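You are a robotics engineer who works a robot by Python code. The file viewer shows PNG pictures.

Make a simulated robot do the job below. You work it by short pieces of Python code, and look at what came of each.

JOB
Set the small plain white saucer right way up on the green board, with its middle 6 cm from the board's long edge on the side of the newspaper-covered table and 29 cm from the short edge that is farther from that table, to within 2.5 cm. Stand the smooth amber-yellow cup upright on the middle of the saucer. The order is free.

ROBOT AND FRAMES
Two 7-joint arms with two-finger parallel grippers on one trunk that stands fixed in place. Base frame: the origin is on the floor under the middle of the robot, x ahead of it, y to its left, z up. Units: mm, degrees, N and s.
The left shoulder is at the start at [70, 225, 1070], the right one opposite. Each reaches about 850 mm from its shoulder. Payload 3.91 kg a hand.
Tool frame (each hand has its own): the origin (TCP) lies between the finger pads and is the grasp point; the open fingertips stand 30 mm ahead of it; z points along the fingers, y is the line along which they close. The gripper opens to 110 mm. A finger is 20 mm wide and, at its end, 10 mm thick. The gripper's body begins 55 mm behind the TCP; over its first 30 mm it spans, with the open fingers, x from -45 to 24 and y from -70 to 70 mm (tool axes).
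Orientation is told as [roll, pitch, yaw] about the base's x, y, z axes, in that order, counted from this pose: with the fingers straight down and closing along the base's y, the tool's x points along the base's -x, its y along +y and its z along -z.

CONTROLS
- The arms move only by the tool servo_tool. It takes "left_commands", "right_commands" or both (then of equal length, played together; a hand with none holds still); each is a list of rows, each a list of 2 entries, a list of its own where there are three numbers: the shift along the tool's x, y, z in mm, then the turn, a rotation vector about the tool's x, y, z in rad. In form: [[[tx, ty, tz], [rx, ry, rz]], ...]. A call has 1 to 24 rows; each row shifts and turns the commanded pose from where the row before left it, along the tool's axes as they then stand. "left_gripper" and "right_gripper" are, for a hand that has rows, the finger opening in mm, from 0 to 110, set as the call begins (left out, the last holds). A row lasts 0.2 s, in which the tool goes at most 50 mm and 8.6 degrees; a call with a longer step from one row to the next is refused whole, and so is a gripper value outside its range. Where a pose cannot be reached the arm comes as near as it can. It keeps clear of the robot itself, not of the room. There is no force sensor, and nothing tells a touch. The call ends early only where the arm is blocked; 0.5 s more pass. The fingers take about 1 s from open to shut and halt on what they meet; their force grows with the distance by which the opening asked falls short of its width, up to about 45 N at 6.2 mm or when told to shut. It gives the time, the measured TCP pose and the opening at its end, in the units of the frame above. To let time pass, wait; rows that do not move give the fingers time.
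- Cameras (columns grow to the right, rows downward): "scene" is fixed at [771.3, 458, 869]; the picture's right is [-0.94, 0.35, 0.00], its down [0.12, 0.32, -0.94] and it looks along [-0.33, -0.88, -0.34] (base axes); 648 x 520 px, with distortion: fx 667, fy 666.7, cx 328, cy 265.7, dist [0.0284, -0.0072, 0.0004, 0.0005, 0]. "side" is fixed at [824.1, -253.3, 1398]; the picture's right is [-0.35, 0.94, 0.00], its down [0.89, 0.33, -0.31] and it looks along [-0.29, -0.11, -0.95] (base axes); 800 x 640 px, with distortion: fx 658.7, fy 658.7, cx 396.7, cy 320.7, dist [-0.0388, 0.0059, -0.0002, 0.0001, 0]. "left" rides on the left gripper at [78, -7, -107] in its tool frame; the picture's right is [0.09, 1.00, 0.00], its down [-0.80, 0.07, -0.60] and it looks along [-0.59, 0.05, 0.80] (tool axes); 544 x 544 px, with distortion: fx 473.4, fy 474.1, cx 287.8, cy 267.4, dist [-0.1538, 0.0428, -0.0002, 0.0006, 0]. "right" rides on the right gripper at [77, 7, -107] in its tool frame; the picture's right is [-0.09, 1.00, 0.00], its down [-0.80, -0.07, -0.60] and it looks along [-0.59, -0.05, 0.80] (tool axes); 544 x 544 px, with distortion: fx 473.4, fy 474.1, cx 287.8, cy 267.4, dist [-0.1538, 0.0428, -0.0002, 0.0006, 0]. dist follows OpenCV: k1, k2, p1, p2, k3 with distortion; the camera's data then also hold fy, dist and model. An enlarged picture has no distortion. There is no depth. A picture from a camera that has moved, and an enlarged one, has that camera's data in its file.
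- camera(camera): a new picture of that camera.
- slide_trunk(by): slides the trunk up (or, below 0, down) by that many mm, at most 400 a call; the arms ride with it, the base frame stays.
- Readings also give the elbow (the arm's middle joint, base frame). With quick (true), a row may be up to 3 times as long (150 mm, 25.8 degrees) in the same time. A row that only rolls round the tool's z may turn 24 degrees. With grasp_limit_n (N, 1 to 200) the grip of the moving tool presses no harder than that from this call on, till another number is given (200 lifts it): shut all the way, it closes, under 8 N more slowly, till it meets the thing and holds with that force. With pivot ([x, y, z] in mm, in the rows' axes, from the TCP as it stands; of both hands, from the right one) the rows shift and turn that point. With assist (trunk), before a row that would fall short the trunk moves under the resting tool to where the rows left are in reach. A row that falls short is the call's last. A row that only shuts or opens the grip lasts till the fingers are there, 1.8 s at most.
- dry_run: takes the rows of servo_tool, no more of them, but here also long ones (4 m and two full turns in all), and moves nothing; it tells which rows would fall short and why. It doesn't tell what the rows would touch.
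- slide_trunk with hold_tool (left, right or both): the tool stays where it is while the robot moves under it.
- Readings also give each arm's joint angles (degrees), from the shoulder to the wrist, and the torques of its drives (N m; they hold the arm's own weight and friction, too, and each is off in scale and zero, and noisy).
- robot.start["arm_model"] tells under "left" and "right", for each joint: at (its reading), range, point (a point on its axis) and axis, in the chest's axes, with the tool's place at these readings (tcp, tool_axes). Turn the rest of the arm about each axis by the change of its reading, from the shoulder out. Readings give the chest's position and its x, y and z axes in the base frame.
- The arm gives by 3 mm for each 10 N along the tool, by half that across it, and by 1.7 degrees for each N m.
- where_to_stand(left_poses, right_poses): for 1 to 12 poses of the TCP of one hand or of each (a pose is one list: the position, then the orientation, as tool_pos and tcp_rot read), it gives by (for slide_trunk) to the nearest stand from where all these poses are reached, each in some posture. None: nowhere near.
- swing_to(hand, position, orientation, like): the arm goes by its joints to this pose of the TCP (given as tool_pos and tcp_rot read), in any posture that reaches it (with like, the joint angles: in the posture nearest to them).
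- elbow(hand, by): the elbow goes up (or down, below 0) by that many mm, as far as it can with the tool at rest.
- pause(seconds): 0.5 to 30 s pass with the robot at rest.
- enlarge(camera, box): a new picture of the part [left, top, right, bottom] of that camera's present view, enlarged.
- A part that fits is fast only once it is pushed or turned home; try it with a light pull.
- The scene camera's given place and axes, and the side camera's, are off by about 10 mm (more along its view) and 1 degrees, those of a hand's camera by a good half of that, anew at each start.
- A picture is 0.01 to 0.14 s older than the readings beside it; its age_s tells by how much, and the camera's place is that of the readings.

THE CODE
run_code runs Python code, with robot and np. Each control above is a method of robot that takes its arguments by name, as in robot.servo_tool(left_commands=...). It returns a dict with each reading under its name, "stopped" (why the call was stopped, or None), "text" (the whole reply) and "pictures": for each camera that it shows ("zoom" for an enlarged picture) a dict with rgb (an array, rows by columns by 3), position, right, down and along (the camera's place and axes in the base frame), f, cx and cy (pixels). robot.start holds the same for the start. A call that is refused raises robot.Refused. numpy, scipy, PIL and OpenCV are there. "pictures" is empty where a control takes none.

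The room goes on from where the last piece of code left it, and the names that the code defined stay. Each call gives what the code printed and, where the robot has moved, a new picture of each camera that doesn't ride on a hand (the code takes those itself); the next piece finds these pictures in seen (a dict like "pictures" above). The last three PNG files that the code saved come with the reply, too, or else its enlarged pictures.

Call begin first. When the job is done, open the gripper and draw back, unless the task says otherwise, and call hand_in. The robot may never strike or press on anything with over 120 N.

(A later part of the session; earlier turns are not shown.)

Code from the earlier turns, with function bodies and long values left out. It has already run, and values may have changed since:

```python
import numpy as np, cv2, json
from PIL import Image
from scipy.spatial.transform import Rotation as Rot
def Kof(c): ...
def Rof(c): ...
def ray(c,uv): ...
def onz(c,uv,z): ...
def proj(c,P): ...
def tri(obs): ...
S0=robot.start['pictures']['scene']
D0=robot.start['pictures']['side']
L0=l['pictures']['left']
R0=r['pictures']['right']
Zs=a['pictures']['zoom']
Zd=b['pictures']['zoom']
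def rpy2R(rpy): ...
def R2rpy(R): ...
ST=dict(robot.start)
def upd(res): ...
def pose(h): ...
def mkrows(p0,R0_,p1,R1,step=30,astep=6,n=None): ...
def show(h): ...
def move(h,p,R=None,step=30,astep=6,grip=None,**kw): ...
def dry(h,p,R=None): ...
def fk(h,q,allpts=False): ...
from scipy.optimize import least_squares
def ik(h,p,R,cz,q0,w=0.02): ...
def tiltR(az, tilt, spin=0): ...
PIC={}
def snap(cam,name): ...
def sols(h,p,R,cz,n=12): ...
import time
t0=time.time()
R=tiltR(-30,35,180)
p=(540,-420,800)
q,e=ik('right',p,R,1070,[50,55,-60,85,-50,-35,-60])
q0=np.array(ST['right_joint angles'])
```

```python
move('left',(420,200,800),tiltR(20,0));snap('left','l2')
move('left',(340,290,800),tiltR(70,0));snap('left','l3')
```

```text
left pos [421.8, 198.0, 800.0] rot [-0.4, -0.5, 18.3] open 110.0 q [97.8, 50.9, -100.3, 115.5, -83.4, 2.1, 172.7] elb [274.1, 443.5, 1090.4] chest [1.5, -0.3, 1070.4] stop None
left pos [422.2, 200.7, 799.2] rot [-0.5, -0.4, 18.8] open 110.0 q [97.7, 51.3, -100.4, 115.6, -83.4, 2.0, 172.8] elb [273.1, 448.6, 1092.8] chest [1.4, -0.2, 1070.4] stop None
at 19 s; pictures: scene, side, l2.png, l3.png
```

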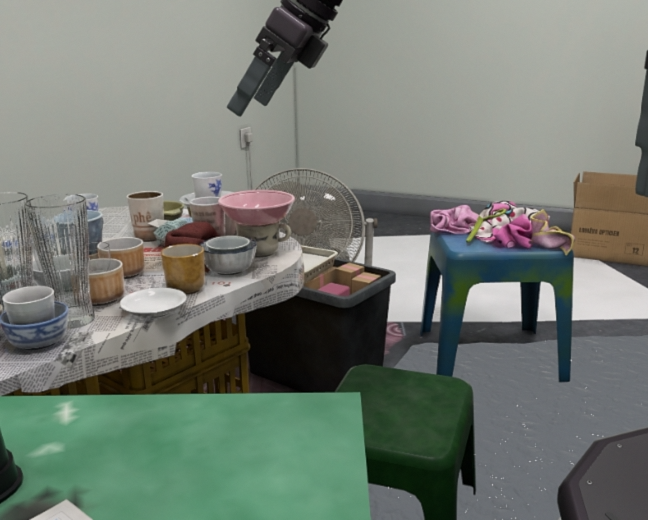

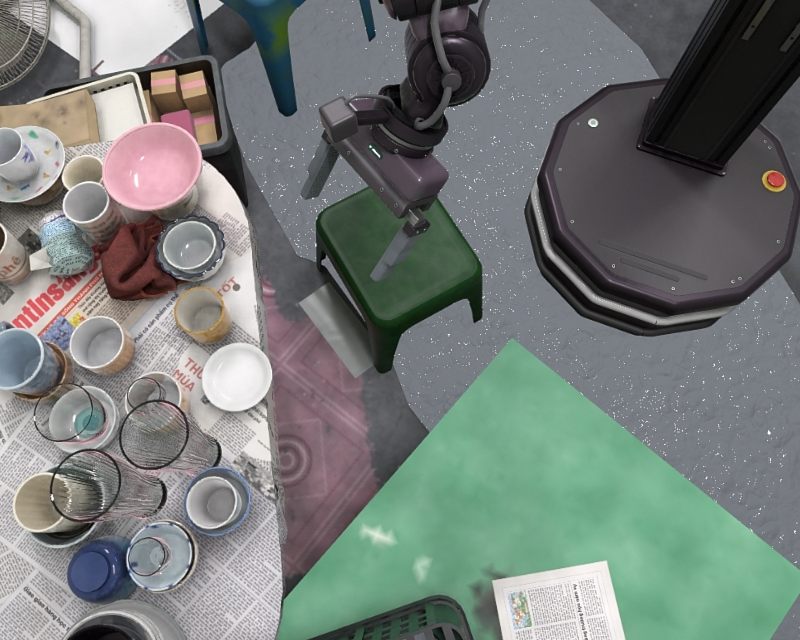

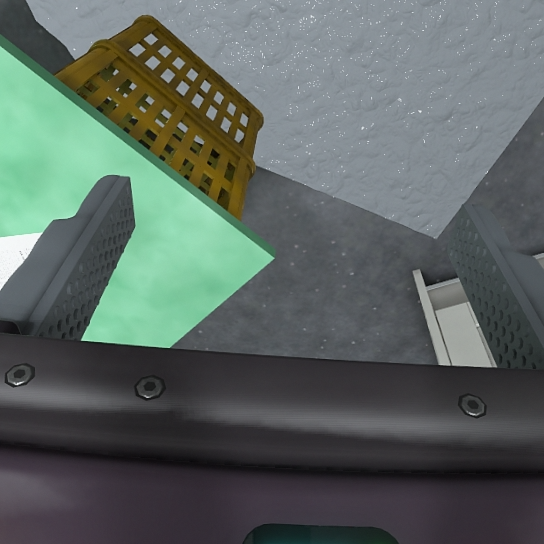

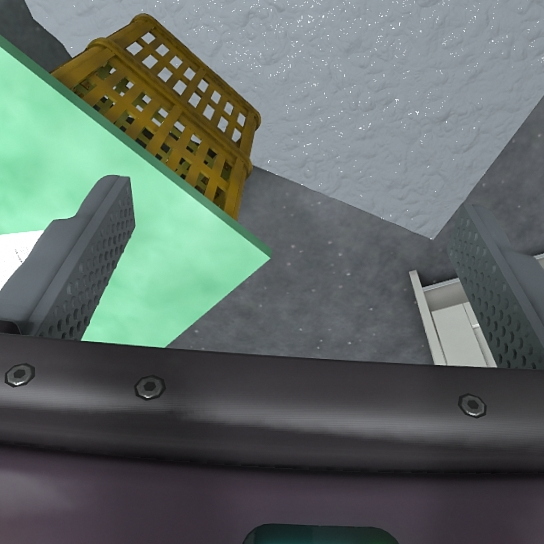

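```python
def move(h,p,R=None,step=30,astep=6,grip=None,**kw):
    p0,Rc=pose(h); R=Rc if R is None else (rpy2R(R) if np.ndim(R)==1 else R)
    rows=mkrows(p0,Rc,np.array(p,float),R,step,astep)
    for i in range(0,len(rows),24):
        a={h+'_commands':rows[i:i+24]}
        if grip is not None:a[h+'_gripper']=grip
        res=upd(robot.servo_tool(**a,**kw))
        if res['stopped']: print('STOPPED',res['text']);break
    p1,R1=pose(h);e=np.linalg.norm(p1-p);ea=np.degrees(Rot.from_matrix(R1.T@R).magnitude())
    show(h)
    if e>4 or ea>1.5 or res['stopped']:
        print('SHORT',e,ea,res['text'][:400]);raise RuntimeError('short')
    return res
move('left',(420,200,800),tiltR(-100,0),astep=8)
move('left',(420,200,800),tiltR(-220,0),astep=8);snap('left','l4')
move('left',(420,200,800),tiltR(-265,0),astep=8);snap('left','l5')
```

```text
left pos [420.7, 199.7, 799.5] rot [-0.1, -0.4, -99.9] open 110.0 q [116.2, 46.0, -123.8, 117.3, -69.0, 9.7, 57.7] elb [271.6, 426.5, 1161.2] chest [3.1, 0.3, 1075.3] stop None
left pos [420.7, 200.1, 799.5] rot [-0.3, -0.4, 139.6] open 110.0 q [119.7, 44.1, -127.6, 117.9, -66.7, 11.0, -61.4] elb [273.5, 423.1, 1172.1] chest [1.9, 1.1, 1071.5] stop None
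left pos [418.9, 198.8, 800.9] rot [-0.3, 0.3, 95.0] open 110.0 q [120.6, 44.6, -128.5, 118.5, -65.6, 11.0, -105.8] elb [267.7, 426.9, 1174.2] chest [1.9, 1.0, 1071.5] stop None
at 27 s; pictures: scene, side, l4.png, l5.png
```

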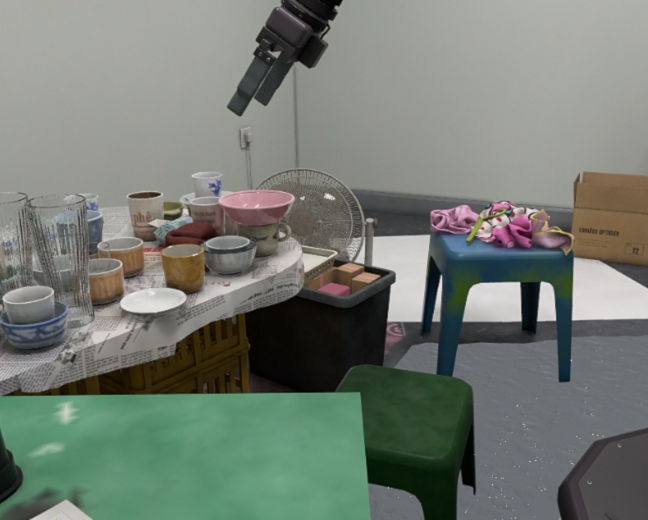

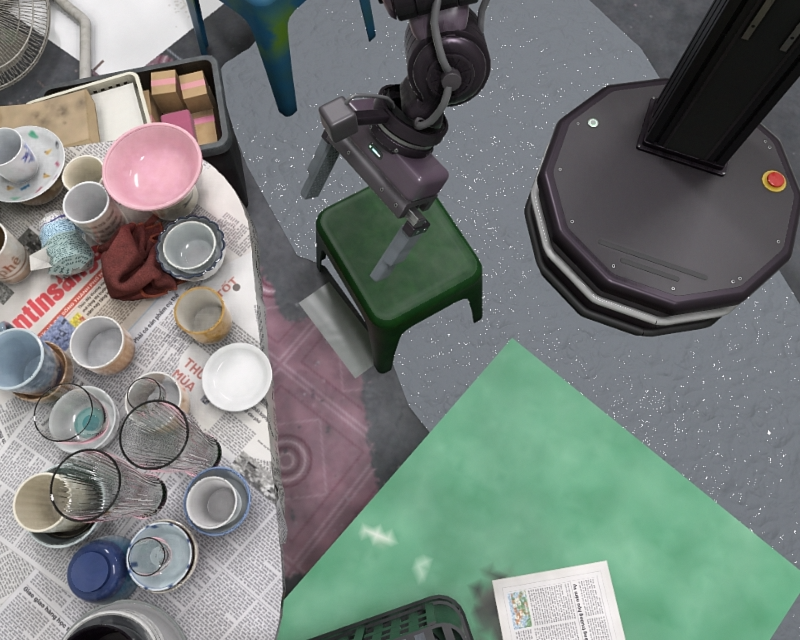

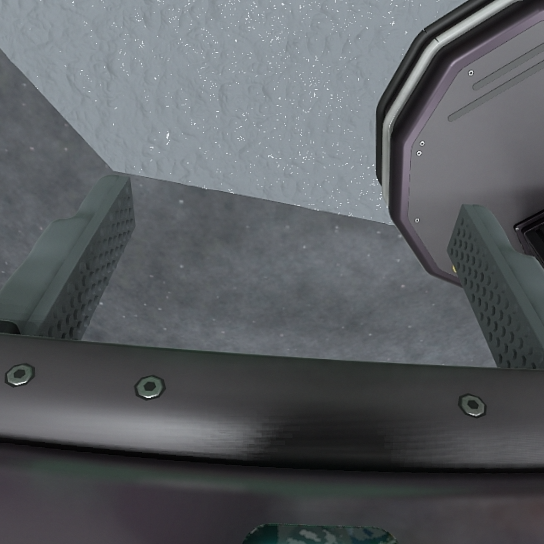

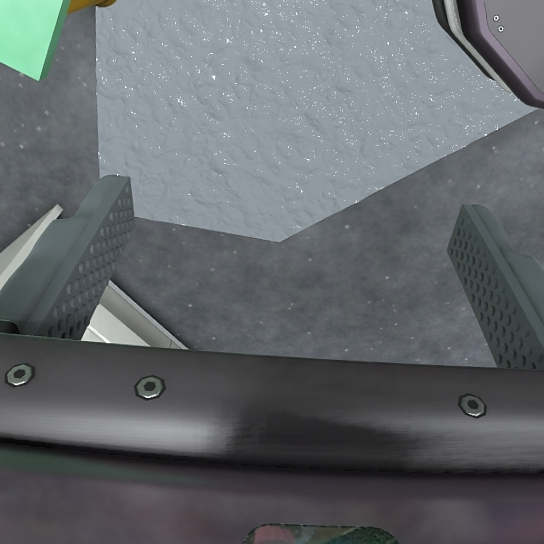

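```python
move('left',(420,200,800),tiltR(-160,0),astep=8)
move('left',(470,130,800),tiltR(-45,15),astep=8)
res=upd(robot.slide_trunk(by=-130));show('left');show('right')
res=upd(robot.slide_trunk(by=-190,hold_tool='both'));print(res['text']);
snap('right','r6');snap('left','l6')
```

```text
left pos [419.5, 201.0, 801.3] rot [0.0, -0.3, -159.5] open 110.0 q [113.2, 47.3, -119.7, 116.8, -72.3, 8.6, -2.7] elb [271.7, 435.5, 1147.6] chest [1.8, -0.8, 1072.5] stop None
left pos [471.8, 128.7, 797.7] rot [0.1, -15.2, -45.2] open 110.0 q [98.9, 46.5, -104.4, 113.2, -66.1, -3.1, 110.9] elb [289.3, 428.7, 1101.3] chest [2.0, 0.0, 1072.6] stop None
left pos [470.0, 130.2, 669.6] rot [0.2, -15.3, -45.2] open 110.0 q [99.8, 46.2, -105.3, 113.2, -65.7, -2.8, 111.1] elb [287.8, 428.4, 972.6] chest [2.3, 0.2, 941.7] stop None
right pos [540.4, -421.1, 670.0] rot [0.1, 34.9, 149.9] open 109.8 q [52.6, 71.8, -53.8, 103.3, -70.2, -39.2, -41.5] elb [164.1, -504.8, 884.5] chest [2.3, 0.2, 941.7] stop None
time: 41.6
left_tool_pos: [469.9, 130.3, 669.4]
left_tcp_rot: [0.2, -15.2, -45.2]
left_opening: 110.0
left_joint angles: [120.7, 44.0, -94.8, 109.7, -83.6, 20.5, 113.6]
left_joint torques: [13.04, -1.56, 8.68, -3.41, 0.5, -0.22, -0.02]
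left_elbow: [266.2, 418.5, 868.0]
right_tool_pos: [539.0, -419.8, 668.9]
right_tcp_rot: [0.1, 34.8, 150.3]
right_opening: 109.8
right_joint angles: [134.3, 67.5, -117.3, 103.2, -83.7, -12.2, -29.3]
right_joint torques: [12.15, -6.64, 8.31, -1.71, 0.61, -0.66, -0.03]
right_elbow: [171.2, -492.6, 839.0]
trunk travel left (down, up): [-245.0, 695.0]
chest position: [1.0, -0.5, 753.3]
chest axes: [[1.0, 0.0, -0.0018], [0.0, 1.0, 0.0004], [0.0018, -0.0004, 1.0]]
at 42 s; pictures: scene, side, r6.png, l6.png
```

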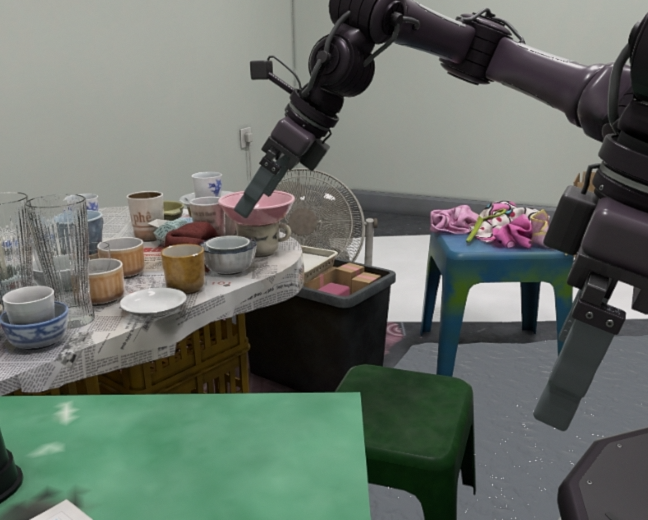

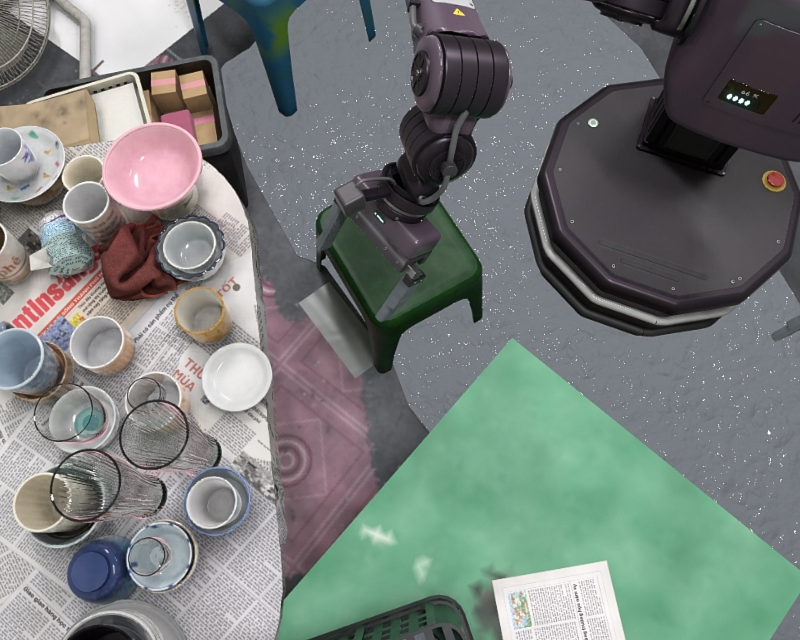

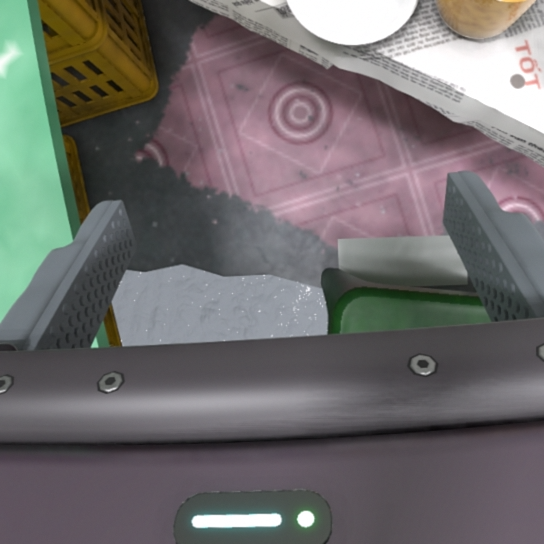

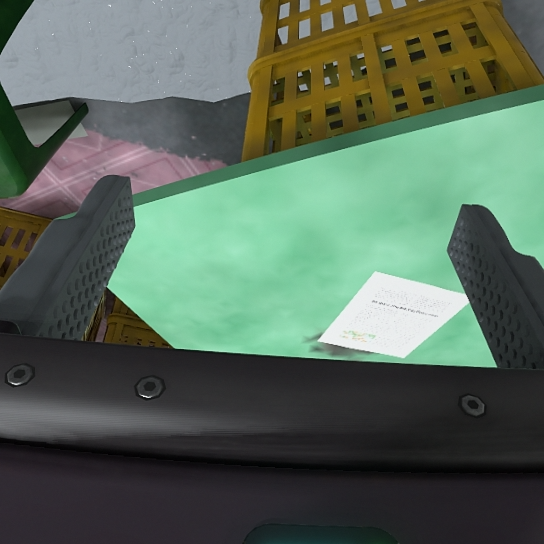

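```python
move('right',(625,-540,630),tiltR(-35,45,180));snap('right','r7')
move('right',(640,-520,590),tiltR(-65,50,180));snap('right','r8')
move('right',(620,-570,600),tiltR(-10,50,180));snap('right','r9')
```

```text
right pos [625.8, -539.7, 631.7] rot [-0.3, 45.1, 144.6] open 109.8 q [123.6, 66.2, -122.7, 81.3, -59.3, -20.0, -45.5] elb [190.0, -494.1, 819.6] chest [0.7, -0.4, 755.2] stop None
right pos [640.2, -521.0, 589.4] rot [0.1, 50.1, 115.2] open 109.8 q [109.6, 45.3, -120.2, 66.1, -75.2, -30.9, -7.0] elb [285.1, -425.4, 820.0] chest [0.9, -0.3, 755.2] stop None
right pos [618.4, -569.6, 599.8] rot [0.3, 50.2, 170.1] open 109.8 q [121.7, 80.4, -123.3, 81.8, -39.3, -4.4, -79.7] elb [130.7, -519.3, 773.0] chest [1.6, -0.7, 750.9] stop None
at 48 s; pictures: scene, side, r7.png, r8.png, r9.png
```

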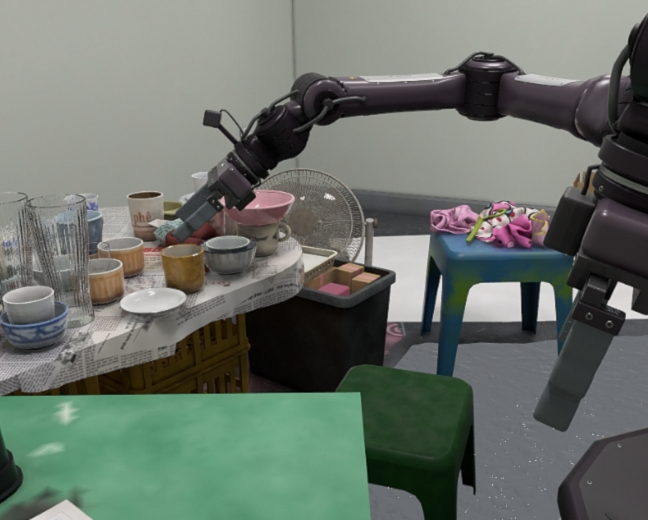

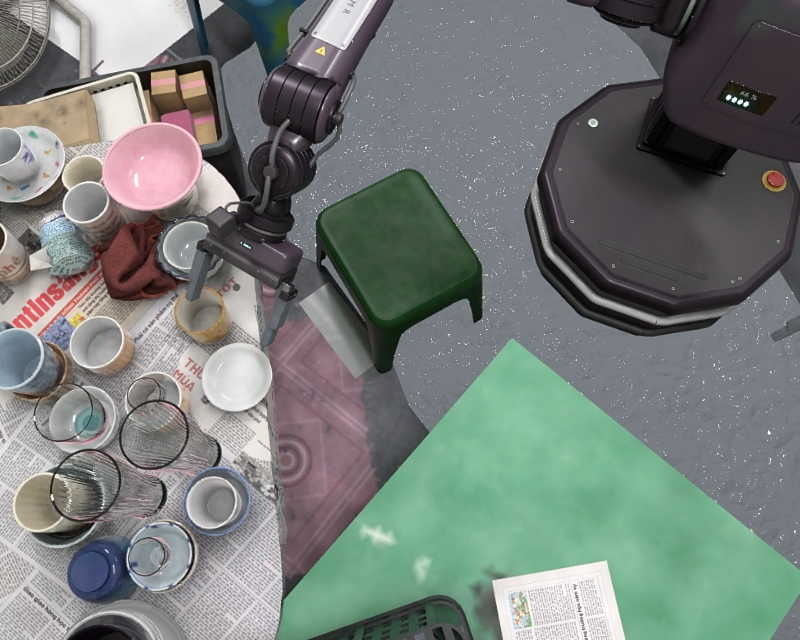

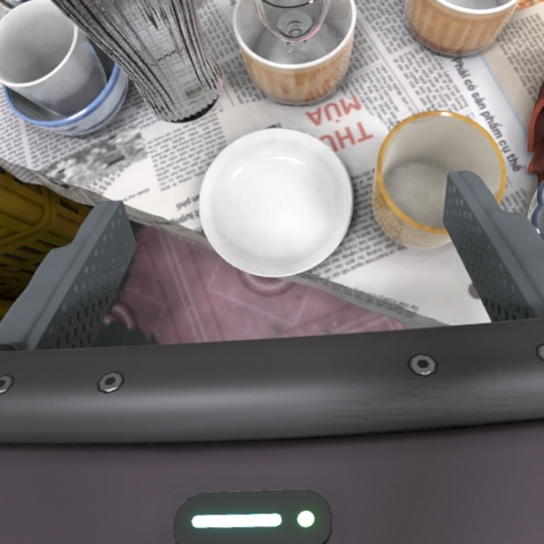

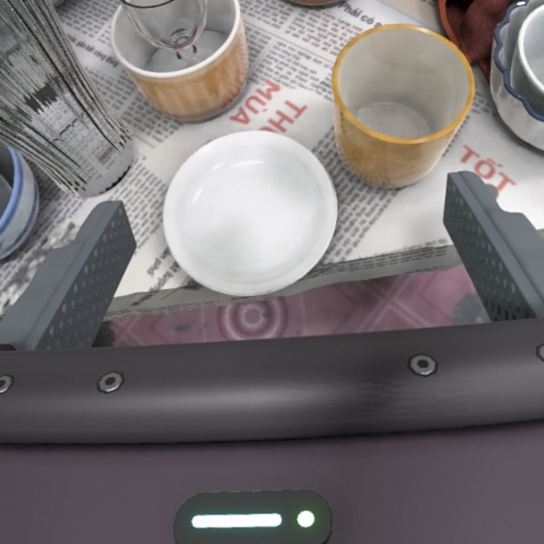

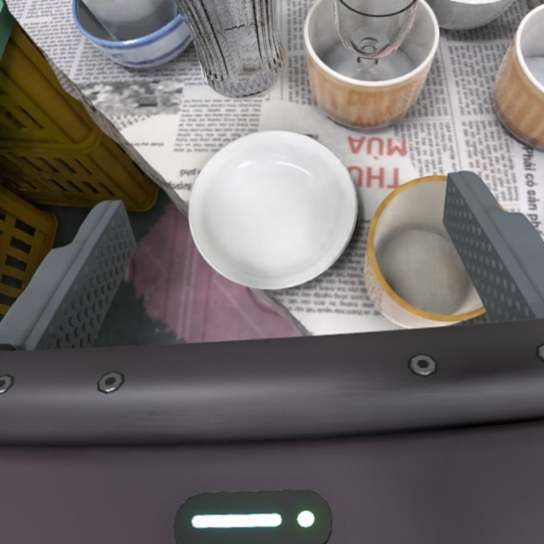

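```python
PIC['r0']=R0;R0['st']=dict(robot.start);PIC['l0']=L0;L0['st']=dict(robot.start)
PIC['D0']=D0;PIC['S0']=S0;PIC['Zd']=Zd;PIC['Zs']=Zs
def handmask(h):
    m=np.full((544,544),255,np.uint8)
    if h=='r':
        cv2.fillPoly(m,[np.array([(0,305),(45,245),(70,238),(92,198),(128,195),(142,245),(100,340),(484,315),(438,222),(442,166),(480,166),(505,205),(544,215),(544,544),(0,544)])],0)
    else:
        cv2.fillPoly(m,[np.array([(0,280),(50,215),(72,210),(98,172),(135,170),(140,230),(90,335),(490,360),(440,250),(458,198),(490,200),(520,250),(544,258),(544,544),(0,544)])],0)
    return m
def ortho(c,x0,x1,y0,y1,z,s,mask=None):
    xs=np.arange(x0,x1,1/s);ys=np.arange(y0,y1,1/s)
    X,Y=np.meshgrid(xs,ys,indexing='ij')
    P=np.c_[X.ravel(),Y.ravel(),np.full(X.size,z)]
    q=(P-c['position'])@Rof(c).T
    a=q[:,0]/q[:,2];b=q[:,1]/q[:,2];r2=a*a+b*b
    d=c.get('dist',np.zeros(5));k=1+d[0]*r2+d[1]*r2*r2
    u=(a*k+2*d[2]*a*b+d[3]*(r2+2*a*a))*c['f']+c['cx'];v=(b*k+d[2]*(r2+2*b*b)+2*d[3]*a*b)*c.get('fy',c['f'])+c['cy']
    u[q[:,2]<=0]=-100
    u=u.reshape(X.shape).astype(np.float32);v=v.reshape(X.shape).astype(np.float32)
    im=cv2.remap(c['rgb'],u,v,cv2.INTER_CUBIC)
    m=cv2.remap(mask if mask is not None else np.full(c['rgb'].shape[:2],255,np.uint8),u,v,cv2.INTER_NEAREST)
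    im[m==0]=0
    return im,m
names=['r1','r2','r5','r7','r8','r9','Zd','r3','r6']
O={n:ortho(PIC[n],500,880,-760,-400,445,1.2,handmask('r') if n[0]=='r' else None) for n in names}
Image.fromarray(np.vstack([np.hstack([O[n][0] for n in names[i:i+3]]) for i in (0,3,6)])).save('o.png')
```

```text
at 48 s; pictures: o.png
```

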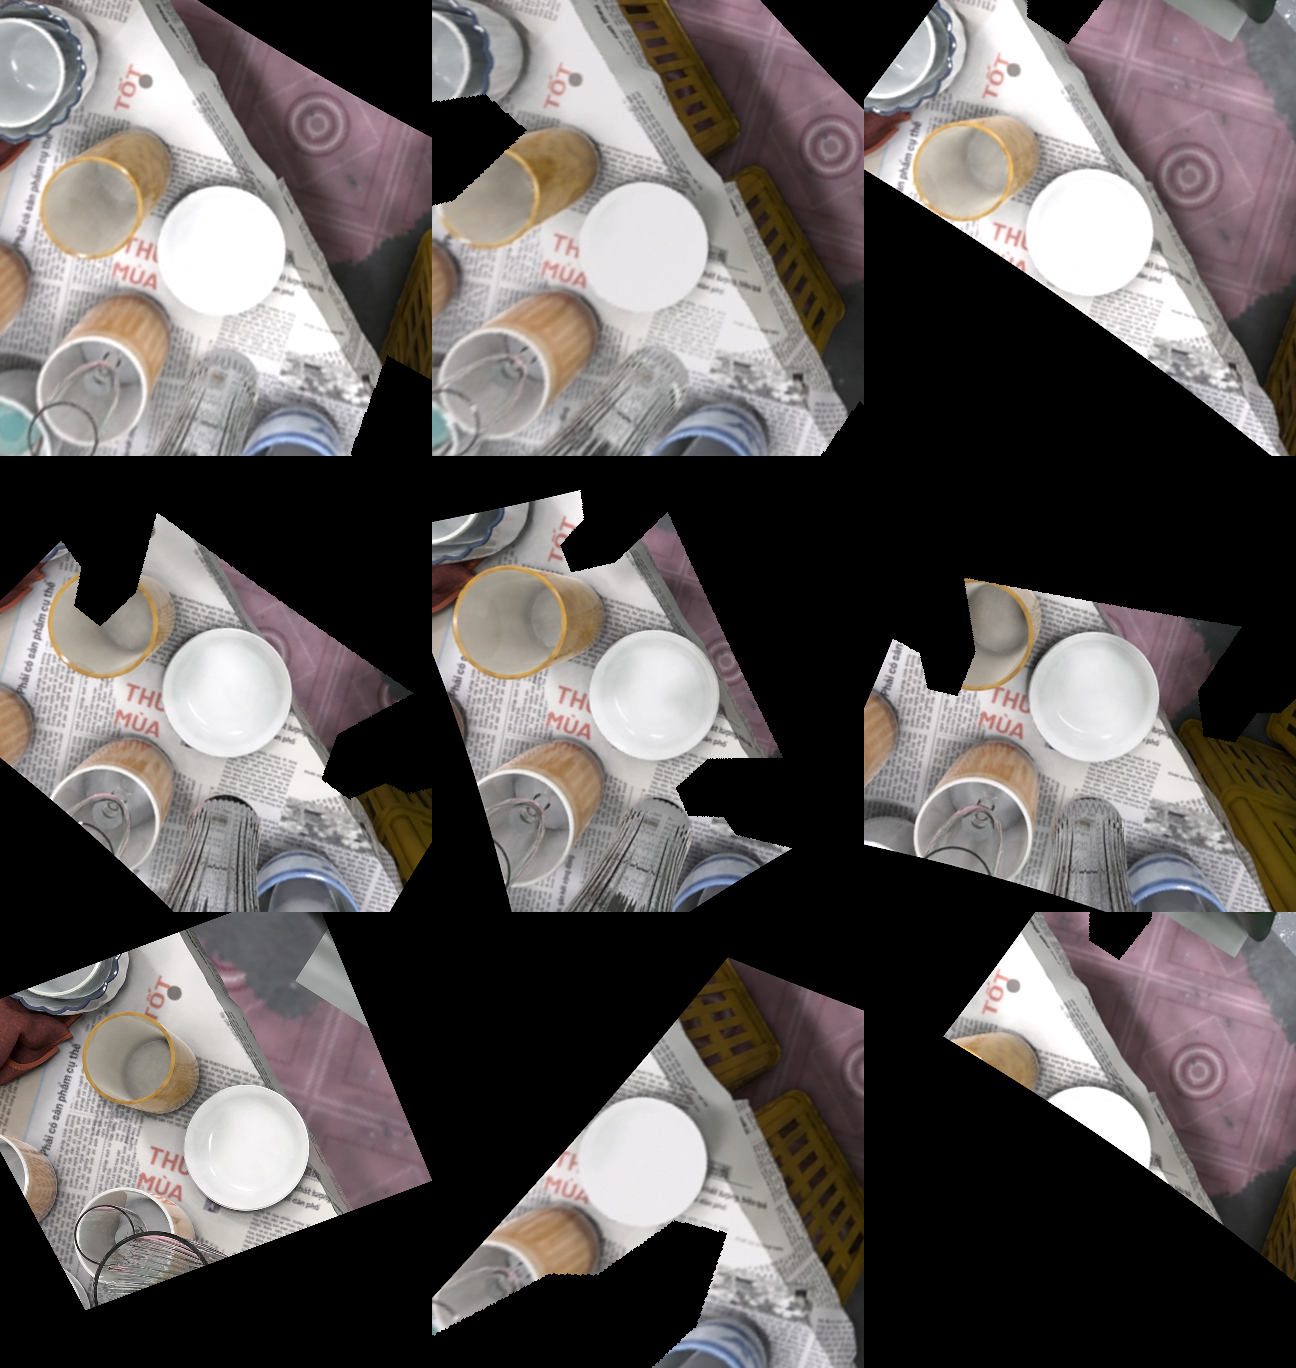

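```python
def gray(im): 
    g=cv2.cvtColor(im,cv2.COLOR_RGB2GRAY).astype(np.float32);return cv2.GaussianBlur(g,(0,0),1.0)
def mask_for(n): return handmask(n[0]) if n[0] in 'rl' else None
def tracks_on_plane(names,refs,box,z,s,hp,hs,thr,pts_ok=None,ncor=60,cams=None):
    cams=cams or PIC
    O={n:ortho(cams[n],*box,z,s,mask_for(n)) for n in names};G={n:gray(O[n][0]) for n in names}
    tr=[]
    for ref in refs:
        m=cv2.erode(O[ref][1],np.ones((2*hp+5,2*hp+5),np.uint8),borderValue=0)
        cs=cv2.goodFeaturesToTrack(G[ref],ncor,0.03,hp,mask=m,blockSize=hp)
        if cs is None: continue
        for (j,i) in cs.reshape(-1,2).astype(int):
            P=np.array([box[0]+i/s,box[2]+j/s,z])
            if pts_ok and not pts_ok(ref,P): continue
            T=G[ref][i-hp:i+hp+1,j-hp:j+hp+1];obs={ref:proj(cams[ref],P)}
            for n in names:
                if n==ref: continue
                i0,j0=max(0,i-hp-hs),max(0,j-hp-hs)
                W=G[n][i0:i+hp+hs+1,j0:j+hp+hs+1]
                r=cv2.matchTemplate(W,T,cv2.TM_CCOEFF_NORMED)
                a,b=np.unravel_index(np.argmax(r),r.shape)
                if r[a,b]<thr or a in(0,r.shape[0]-1) or b in (0,r.shape[1]-1): continue
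                ii,jj=i0+a+hp,j0+b+hp
                if O[n][1][ii-hp:ii+hp+1,jj-hp:jj+hp+1].min()==0: continue
                da=0.5*(r[a-1,b]-r[a+1,b])/(r[a-1,b]-2*r[a,b]+r[a+1,b]);db=0.5*(r[a,b-1]-r[a,b+1])/(r[a,b-1]-2*r[a,b]+r[a,b+1])
                obs[n]=proj(cams[n],[box[0]+(ii+da)/s,box[2]+(jj+db)/s,z])
            if len(obs)>=3: tr.append((P,obs))
    return tr
def ok_tab(ref,P):
    x,y=P[:2]
    if (x-454)*0.484-(y+643)*0.875<14: return False
    for c,r in [((692,-552),68),((635,-640),62),((640,-670),62),((790,-650),72),((830,-570),55),((530,-700),80),((770,-760),65),((880,-500),60)]:
        if np.hypot(x-c[0],y-c[1])<r: return False
    return True
TR=tracks_on_plane(['r1','r2','r3','r5','r6','r7','r8','r9','Zd','D0'],['r1','r7','r8','r5','Zd','r9'],(480,900,-780,-380),445,1.5,14,28,0.8,ok_tab,150)
print(len(TR),{n:sum(n in o for _,o in TR) for n in PIC})
def ok_floor(ref,P):
    uv=proj(PIC[ref],P).astype(int);a=PIC[ref]['rgb'][max(0,uv[1]-18):uv[1]+18,max(0,uv[0]-18):uv[0]+18].reshape(-1,3).astype(float)
    return np.mean((a[:,0]>a[:,1]+8)&(a[:,2]>a[:,1]))>0.9
TF=tracks_on_plane(['r0','r1','r2','r3','r4','r5','r6','l0','D0'],['r0','r4','r5','r2'],(300,1000,-900,-150),0,0.6,18,22,0.75,ok_floor,150)
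print(len(TF),{n:sum(n in o for _,o in TF) for n in PIC})
```

```text
150 {'r1': 122, 'l1': 0, 'r2': 118, 'r3': 51, 'r4': 0, 'r5': 86, 'l2': 0, 'l3': 0, 'l4': 0, 'l5': 0, 'r6': 4, 'l6': 0, 'r7': 134, 'r8': 69, 'r9': 124, 'r0': 0, 'l0': 0, 'D0': 33, 'S0': 0, 'Zd': 14, 'Zs': 0}
71 {'r1': 37, 'l1': 0, 'r2': 47, 'r3': 38, 'r4': 66, 'r5': 56, 'l2': 0, 'l3': 0, 'l4': 0, 'l5': 0, 'r6': 64, 'l6': 0, 'r7': 0, 'r8': 0, 'r9': 0, 'r0': 70, 'l0': 14, 'D0': 29, 'S0': 0, 'Zd': 0, 'Zs': 0}
at 48 s; pictures: none, as the robot has not moved
```

```python
MAN={
'A':{'S0':(360.5,392.5),'D0':(513,338.5),'r4':(310,80)},
'B':{'l2':(275,259),'l3':(270,259),'l5':(39,80)},
'p1':{'D0':(493,580),'l1':(257,160),'l6':(318,341),'r3':(474,150),'S0':(67,499)},
'p2':{'D0':(606,561),'l1':(332,83),'l6':(376,271)},
'p3':{'l1':(334,196),'l6':(404,358),'r3':(529,212)},
'm1':{'D0':(378,536),'S0':(66,412),'r2':(522,103),'r3':(327,187),'r5':(69,111),'l1':(160,190)},
'dot':{'Zd':(464,103),'Zs':(491,315),'r1':(168,86),'r2':(115,152),'r5':(465,124),'r6':(517,81)},
}
def group(n): return {'r':'r','l':'l'}.get(n[0],'D' if n in('D0','Zd') or n[0]=='D' else 'S')
def corr(c,g,x):
    # x: 3 rot (rad, camera axes), 3 shift (camera axes)
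    R=Rof(c);u,_,vt=np.linalg.svd(R);R=u@vt
    d=dict(c);Rn=Rot.from_rotvec(x[:3]).as_matrix()@R
    d['right'],d['down'],d['along']=Rn;d['position']=np.array(c['position'])+R.T@x[3:6];return d
from scipy.sparse import lil_matrix
def runBA(tracks,planes):
    gi={'r':0,'l':1,'D':2,'S':3}
    ns=sorted({n for _,o in tracks for n in o});ni={n:i for i,n in enumerate(ns)}
    P0=np.array([t[0] for t in tracks],float)
    idx={n:[k for k,t in enumerate(tracks) if n in t[1]] for n in ns}
    uv={n:np.array([tracks[k][1][n] for k in idx[n]],float) for n in ns}
    nP=24+6*len(ns)+3
    sig=np.r_[[.009]*3,[5]*3,[.009]*3,[5]*3,[.015]*3,[10]*3,[.015]*3,[10]*3]
    sigv=np.concatenate([[.002]*3+[.6]*3 if n[0] in 'rl' else [1e-5]*3+[1e-2]*3 for n in ns])
    planes=np.array(planes)
    def cams(x): return {n:corr(PIC[n],None,x[6*gi[group(n)]:6*gi[group(n)]+6]+x[24+6*ni[n]:30+6*ni[n]]) for n in ns}
    def f(x):
        C=cams(x);P=P0+x[nP:].reshape(-1,3);r=[]
        for n in ns:
            w=1/0.6 if n[0]!='Z' else 1/1.5
            r.append(((proj(C[n],P[idx[n]])-uv[n])*w).ravel())
        zz=np.where(planes==0,0,np.where(planes==1,445+x[nP-3],450+x[nP-2]))
        r.append((P[:,2]-zz)/np.where(planes==0,3,1.))
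        r.append(x[:24]/sig);r.append(x[24:nP-3]/sigv)
        return np.concatenate(r)
    x0=np.zeros(nP+P0.size);m=len(f(x0));Sp=lil_matrix((m,len(x0)),dtype=int);row=0
    for n in ns:
        for k in idx[n]:
            g=gi[group(n)]
            Sp[row:row+2,6*g:6*g+6]=1;Sp[row:row+2,24+6*ni[n]:30+6*ni[n]]=1;Sp[row:row+2,nP+3*k:nP+3*k+3]=1;row+=2
    for k in range(len(P0)): Sp[row,nP+3*k+2]=1;Sp[row,nP-3:nP]=1;row+=1
    for k in range(nP-3): Sp[row,k]=1;row+=1
    from scipy.optimize._numdiff import approx_derivative,group_columns
    Sp=Sp.tocsr();grp=group_columns(Sp);x=x0;nobs=2*sum(len(idx[n]) for n in ns)+len(P0)
    for it in range(16):
        r=f(x);J=approx_derivative(f,x,sparsity=(Sp,grp),method='2-point',abs_step=1e-5).toarray()
        c=max(1.5,20*0.6**it);w=np.ones(m);w[:nobs]=1/np.sqrt(1+(r[:nobs]/c)**2)
        Jw=J*w[:,None];H=Jw.T@Jw+1e-6*np.eye(len(x));x=x-np.linalg.solve(H,Jw.T@(r*w))
    r=f(x);print('median res',np.median(abs(r[:nobs])),'frac>3',np.mean(abs(r[:nobs])>3))
    cov=np.sqrt(np.diag(np.linalg.inv(H)))
    for g,i in gi.items(): print(g,np.degrees(x[6*i:6*i+3]).round(2).tolist(),x[6*i+3:6*i+6],'sd',np.degrees(cov[6*i:6*i+3]).round(2).tolist(),cov[6*i+3:6*i+6])
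    print('table z',445+x[nP-3],cov[nP-3],'board z',450+x[nP-2],cov[nP-2])
    for n in ns: print(n,np.degrees(x[24+6*ni[n]:27+6*ni[n]]).round(2).tolist(),x[27+6*ni[n]:30+6*ni[n]])
    return {g:x[6*i:6*i+6] for g,i in gi.items()},cams(x),P0+x[nP:].reshape(-1,3)
mt=[(tri([(PIC[n],uv) for n,uv in o.items()])[0],o) for o in MAN.values()]
X,CAM,PP=runBA(TR+TF+mt,[1]*len(TR)+[0]*len(TF)+[2]*6+[1])
for k,P in zip(MAN,PP[-len(MAN):]): print(k,P,[(n,(proj(CAM[n],P)-uv).round(1).tolist()) for n,uv in MAN[k].items()])
```

```text
median res 0.10703941254890974 frac>3 0.04283548142532222
r [-0.3, 0.46, 0.02] [ 2.9  1.8 -7.1] sd [0.05, 0.06, 0.12] [0.3 0.5 1.2]
l [0.29, 0.45, 0.39] [-1.6 -0.3 -2.6] sd [0.23, 0.2, 0.18] [2.4 2.8 2.2]
D [-0.41, 0.57, 0.49] [-6.8 -8.8  1.5] sd [0.08, 0.08, 0.12] [1.5 1.7 1.7]
S [-0.75, 0.62, -0.34] [1.5 4.9 5.6] sd [0.19, 0.19, 0.26] [3.6 3.6 2.8]
table z 448.8526547326191 1.0743782271837552 board z 447.0377141334975 1.5561605445069286
D0 [0.0, -0.0, 0.0] [0. 0. 0.]
S0 [0.0, -0.0, 0.0] [0. 0. 0.]
Zd [-0.0, 0.0, -0.0] [-0. -0. -0.]
Zs [-0.0, 0.0, -0.0] [-0. -0. -0.]
l0 [0.04, -0.03, 0.02] [0.  0.1 0. ]
l1 [0.21, -0.03, -0.02] [0.2 0.5 0.1]
l2 [-0.09, 0.02, -0.0] [-0.  -0.3 -0. ]
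l3 [0.0, -0.13, -0.0] [0.3 0.  0. ]
l5 [-0.07, 0.11, 0.01] [-0.3 -0.1 -0.2]
l6 [-0.08, 0.09, 0.02] [-0.3 -0.2  0.1]
r0 [0.08, 0.07, 0.05] [-0.2  0.1  0.1]
r1 [-0.05, 0.03, -0.07] [-0.4  0.2 -0.4]
r2 [-0.02, -0.07, -0.07] [-0.1  0.5  0.2]
r3 [-0.05, -0.04, -0.03] [ 0.5 -0.8  0.2]
r4 [0.01, 0.05, 0.03] [ 0.1  0.1 -0.1]
r5 [-0.13, 0.0, 0.02] [-0.4 -0.7  0.2]
r6 [0.09, -0.04, 0.08] [-0.1  0.1  0.2]
r7 [-0.02, 0.08, -0.01] [-0.1 -0.2  0.3]
r8 [0.04, -0.12, -0.01] [ 0.5  0.4 -0.4]
r9 [0.04, 0.04, 0.02] [ 0.   0.4 -0.4]
A [ 485.3 -210.9  447.4] [('S0', [0.0, 0.2]), ('D0', [-0.6, -0.5]), ('r4', [0.3, 0.1])]
B [666.1 277.2 447.3] [('l2', [-0.1, -0.4]), ('l3', [0.6, 0.0]), ('l5', [-0.3, -0.2])]
p1 [ 821.8 -129.2  447.4] [('D0', [-0.4, 0.6]), ('l1', [0.3, 0.1]), ('l6', [-0.2, -0.2]), ('r3', [0.0, -0.8]), ('S0', [-0.0, -0.2])]
p2 [742.6   8.  446.6] [('D0', [0.1, -0.1]), ('l1', [0.6, 0.3]), ('l6', [-0.5, -0.0])]
p3 [934.4 -64.7 447.1] [('l1', [-0.4, 0.0]), ('l6', [0.3, -0.1]), ('r3', [0.0, 0.0])]
m1 [ 823.5 -296.1  446.4] [('D0', [-0.5, -0.4]), ('S0', [0.1, 0.3]), ('r2', [0.7, -0.4]), ('r3', [-1.5, -0.1]), ('r5', [-0.9, -0.3]), ('l1', [-0.3, 0.4])]
dot [ 561.2 -637.3  448.8] [('Zd', [-2.8, -0.1]), ('Zs', [-0.3, -0.5]), ('r1', [-0.2, -0.8]), ('r2', [0.1, 0.4]), ('r5', [-0.4, 0.5]), ('r6', [-0.1, -0.0])]
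at 48 s; pictures: none, as the robot has not moved
```

```python
from scipy.ndimage import map_coordinates,gaussian_filter
def cc(n): return CAM[n] if n in CAM else corr(PIC[n],None,X[group(n)])
def circ(p,th,tilt=(0,0)):
    dx=p[3]*np.cos(th);dy=p[3]*np.sin(th)
    return np.c_[p[0]+dx,p[1]+dy,p[2]+tilt[0]*dx+tilt[1]*dy]
def edgepts(n,p,chan,sign,w=5,thr=4):
    c=cc(n);im=gaussian_filter(chan(c['rgb'].astype(float)),0.7);m=mask_for(n)
    th=np.linspace(0,2*np.pi,120,endpoint=False);uv=proj(c,circ(p,th));t=np.roll(uv,-1,0)-np.roll(uv,1,0)
    nr=np.c_[t[:,1],-t[:,0]];nr/=np.linalg.norm(nr,axis=1)[:,None];nr*=np.sign(np.sum(nr*(uv-uv.mean(0)),1))[:,None]
    out=[];s=np.arange(-w,w+.01,.2)
    for a,b in zip(uv,nr):
        if not(w<a[0]<im.shape[1]-w-1 and w<a[1]<im.shape[0]-w-1):continue
        if m is not None and m[int(a[1]),int(a[0])]==0: continue
        pr=map_coordinates(im,[a[1]+s*b[1],a[0]+s*b[0]],order=3,prefilter=False);g=sign*np.gradient(pr,.2);k=np.argmax(g)
        if g[k]>thr and 0<k<len(s)-1: out.append(a+s[k]*b)
    return np.array(out)
def fitcirc(names,p,chan,sign,ws=(7,4,3),fixz=None):
    p=np.array(p,float)
    for w in ws:
        E={n:edgepts(n,p,chan,sign,w*(2 if n[0]=='Z' else 1),2 if n[0]=='Z' else 4) for n in names};E={n:e for n,e in E.items() if len(e)>5}
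        def f1(p,n): 
            Q=onz(cc(n),E[n],p[2] if fixz is None else fixz);return np.hypot(Q[:,0]-p[0],Q[:,1]-p[1])-p[3]
        p=least_squares(lambda p:np.concatenate([f1(p,n) for n in E]),p,loss='cauchy',f_scale=.5).x
        if fixz is not None:p[2]=fixz
    print(p.round(2).tolist(),{n:(len(E[n]),round(float(np.median(f1(p,n))),2),round(float(np.median(abs(f1(p,n)))),2)) for n in E});return p
lum=lambda a:a.mean(2); yel=lambda a:a[...,0]-a[...,2]
ps=tri([(cc('r7'),(276,202)),(cc('r8'),(250,213)),(cc('r1'),(296,158)),(cc('Zs'),(227,370))])[0];print(ps)
SAU=fitcirc(['r1','r2','r3','r5','r7','r8','r9','Zd'],[*ps,51],lum,-1)
pc=tri([(cc('r8'),(403,84)),(cc('r1'),(196,178)),(cc('Zd'),(323,190)),(cc('Zs'),(332,191))])[0];print(pc)
CUP=fitcirc(['r1','r5','r7','r8','r9','Zd'],[*pc,35],yel,-1)
def overlay(n,curves,scale=1):
    c=cc(n);im=cv2.resize(c['rgb'],None,fx=scale,fy=scale,interpolation=cv2.INTER_CUBIC).copy()
    for P in curves:
        for uv in proj(c,P):
            if abs(uv).max()<5000: cv2.circle(im,tuple(int(round(v)) for v in (uv+.5)*scale-.5),1,(255,0,0),-1)
    return im
th=np.linspace(0,2*np.pi,48,endpoint=False)
cs=[circ(SAU,th),circ(CUP,th),circ([CUP[0],CUP[1],449,30],th),circ([SAU[0],SAU[1],449,28],th)]
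Image.fromarray(overlay('r8',cs,2)[:700]).save('a.png');Image.fromarray(overlay('Zs',cs,1.5)).save('b.png')
```

```text
[ 691.  -568.6  464.1]
[691.71, -568.99, 466.99, 51.44] {'r1': (117, -0.0, 0.21), 'r2': (114, 0.0, 0.21), 'r3': (106, 0.01, 0.21), 'r5': (120, -0.0, 0.2), 'r7': (120, -0.13, 0.14), 'r8': (119, -0.15, 0.15), 'r9': (120, -0.01, 0.14), 'Zd': (120, 0.15, 0.31)}
[ 630.4 -644.1  517.4]
[630.52, -644.26, 519.19, 36.0] {'r1': (116, 0.26, 0.26), 'r5': (105, 0.18, 0.18), 'r7': (98, -0.12, 0.22), 'r8': (120, -0.05, 0.2), 'r9': (57, -0.21, 0.21), 'Zd': (120, -0.08, 0.32)}
at 48 s; pictures: a.png, b.png
```

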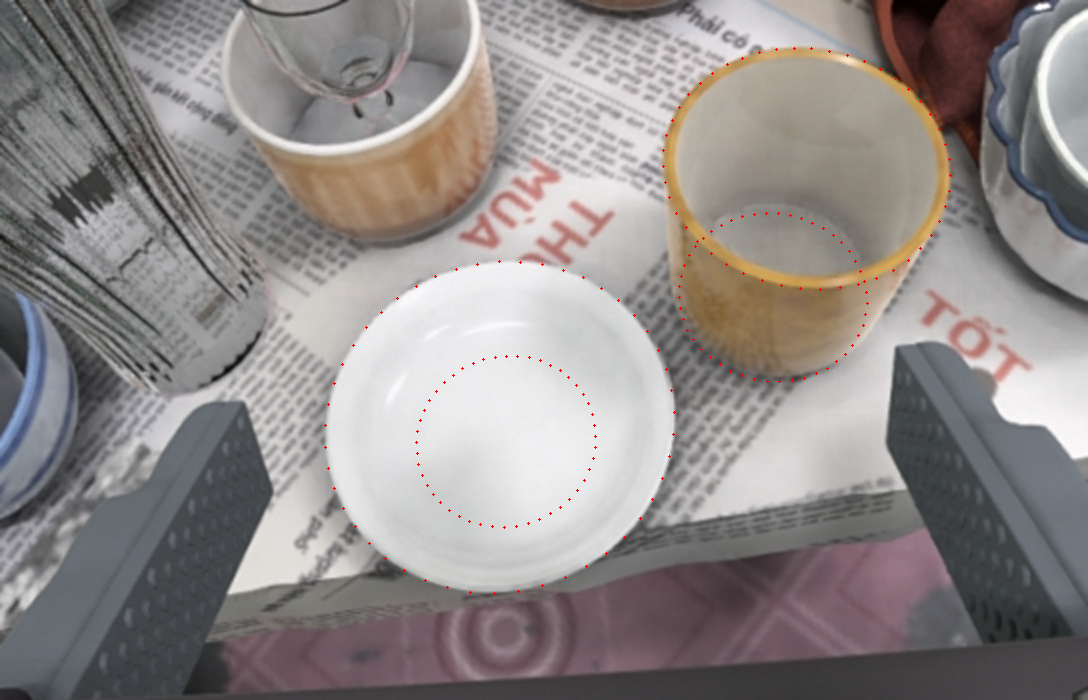

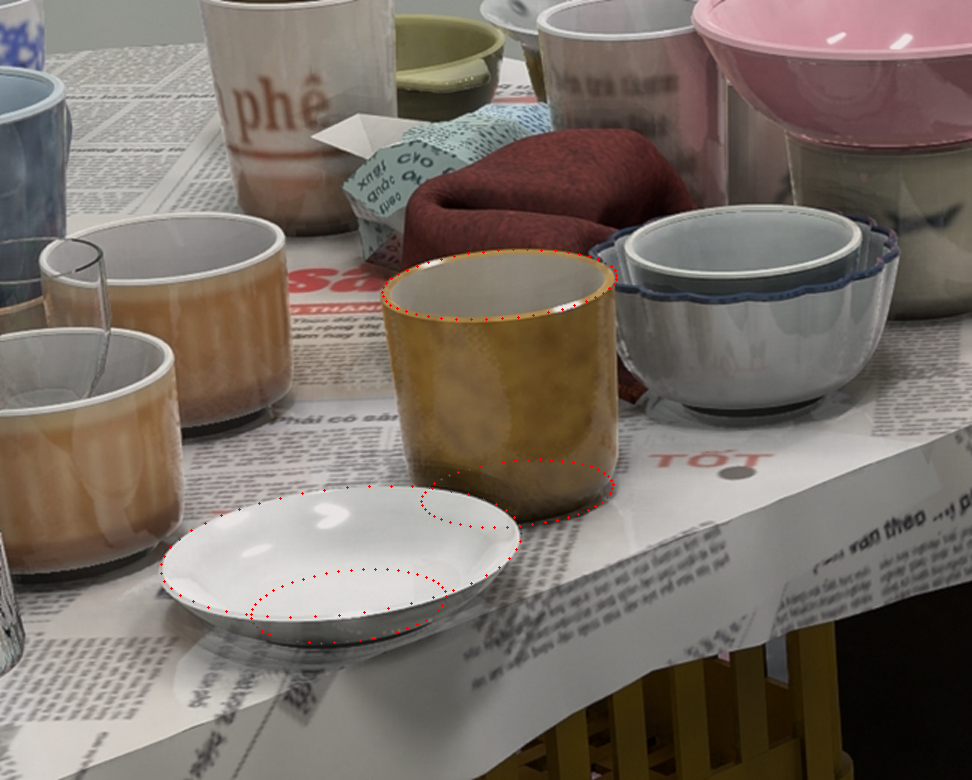

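```python
c=cc('r9');pT=np.array(c['st']['right_tool_pos']);RT=rpy2R(c['st']['right_tcp_rot'])
o=RT.T@(c['position']-pT);print('cam in tool',o)
for uv,y in [((123,201),-54.9),((137,245),-54.9),((447,173),54.9),((443,220),54.9)]:
    v=RT.T@ray(c,uv);print(uv,o+v*(y-o[1])/v[1], o+v*(30-o[2])/v[2])
print('vase top',tri([(cc('S0'),(57,200)),(cc('D0'),(154,435))]))
print('vase base',onz(cc('r7'),(182,92),449),onz(cc('r7'),(221,80),455),onz(cc('r9'),(243,66),449),onz(cc('r9'),(243,97),449))
print('ribbed',tri([(cc('r9'),(372,30)),(cc('r1'),(268,262)),(cc('r2'),(249,286))]))
print('glass top',tri([(cc('Zd'),(112,504)),(cc('r1'),(268,283)),(cc('r2'),(246,309))]))
print('bowl',tri([(cc('S0'),(227,242)),(cc('D0'),(190,246)),(cc('r1'),(82,135))]))
def hd(az): return np.array([np.cos(np.radians(az)),np.sin(np.radians(az)),0])
for cz in (753,700,660):
  for az,t in [(-80,50),(-80,40),(-75,50),(-80,60)]:
    p=np.array([SAU[0],SAU[1],480])-14*hd(az)
    q,e=ik('right',p,tiltR(az,t,180),cz,[85,30,-95,50,-60,-35,-10],w=0.05)
    print(cz,az,t,q,round(e,1),fk('right',q,True)[2][3]+[0,0,cz])
```

```text
cam in tool [  80.9   11.  -112.4]
(123, 201) [  9.5 -54.9  32.2] [ 10.6 -53.9  30. ]
(137, 245) [ -9.1 -54.9  32.1] [ -7.8 -53.9  30. ]
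(447, 173) [13.4 54.9 25.5] [11.2 56.3 30. ]
(443, 220) [-3.6 54.9 24.7] [-6.9 56.6 30. ]
vase top (array([ 812.7, -572.3,  638.8]), [np.float64(0.6742204714682821), np.float64(0.6742204714684343)])
vase base [ 810.1 -570.2  449. ] [ 794.  -597.6  455. ] [ 810.3 -572.5  449. ] [ 784.3 -567.4  449. ]
ribbed (array([ 770.2, -651.8,  505.8]), [np.float64(0.7745039704632489), np.float64(0.8262042071189342), np.float64(0.14408675788217767)])
glass top (array([ 768.4, -650.8,  541.5]), [np.float64(0.6376152217133395), np.float64(0.7823268548884306), np.float64(1.304138990696617)])
bowl (array([ 540.7, -710. ,  504.9]), [np.float64(0.6396839414112016), np.float64(1.200983725087451), np.float64(1.2483133431479632)])
753 -80 50 [ 79.1  23.5 -73.7  10.  -46.5 -55.  -47.6] 0.4 [ 347.7 -325.8  704.1]
753 -80 40 [ 79.2  24.8 -54.3   7.7 -39.8 -60.  -65. ] 0.6 [ 345.2 -334.9  710.8]
753 -75 50 [ 82.   25.8 -93.   16.1 -56.9 -40.5 -32.5] 0.2 [ 344.8 -336.4  711.8]
753 -80 60 [ 78.   22.3 -86.6  12.7 -47.3 -55.5 -37.3] 0.3 [ 348.  -319.3  693.7]
700 -80 50 [ 85.5  23.9 -79.6  10.8 -57.1 -52.7 -40.8] 0.3 [ 350.5 -327.4  680.6]
700 -80 40 [ 85.4  25.2 -57.7   7.3 -49.5 -60.7 -59.4] 0.5 [ 347.4 -336.4  687. ]
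700 -75 50 [ 88.5  27.8 -97.4  20.6 -64.5 -38.7 -28.2] 0.1 [ 343.3 -346.1  689. ]
700 -80 60 [ 84.8  23.5 -93.7  15.9 -59.1 -51.9 -28.8] 0.2 [ 350.6 -325.3  671.8]
660 -80 50 [ 89.9  23.9 -80.9  10.6 -61.8 -52.7 -39.9] 0.3 [ 351.1 -327.1  661.4]
660 -80 40 [ 89.6  25.2 -57.4   6.7 -53.  -62.9 -59.4] 0.4 [ 347.4 -336.5  667.6]
660 -75 50 [ 92.8  28.2 -98.   21.5 -68.4 -38.7 -28.3] 0.1 [ 342.3 -348.2  669.3]
660 -80 60 [ 89.4  24.1 -96.3  17.4 -64.7 -50.5 -26.5] 0.2 [ 350.8 -328.1  653.6]
at 48 s; pictures: none, as the robot has not moved
```

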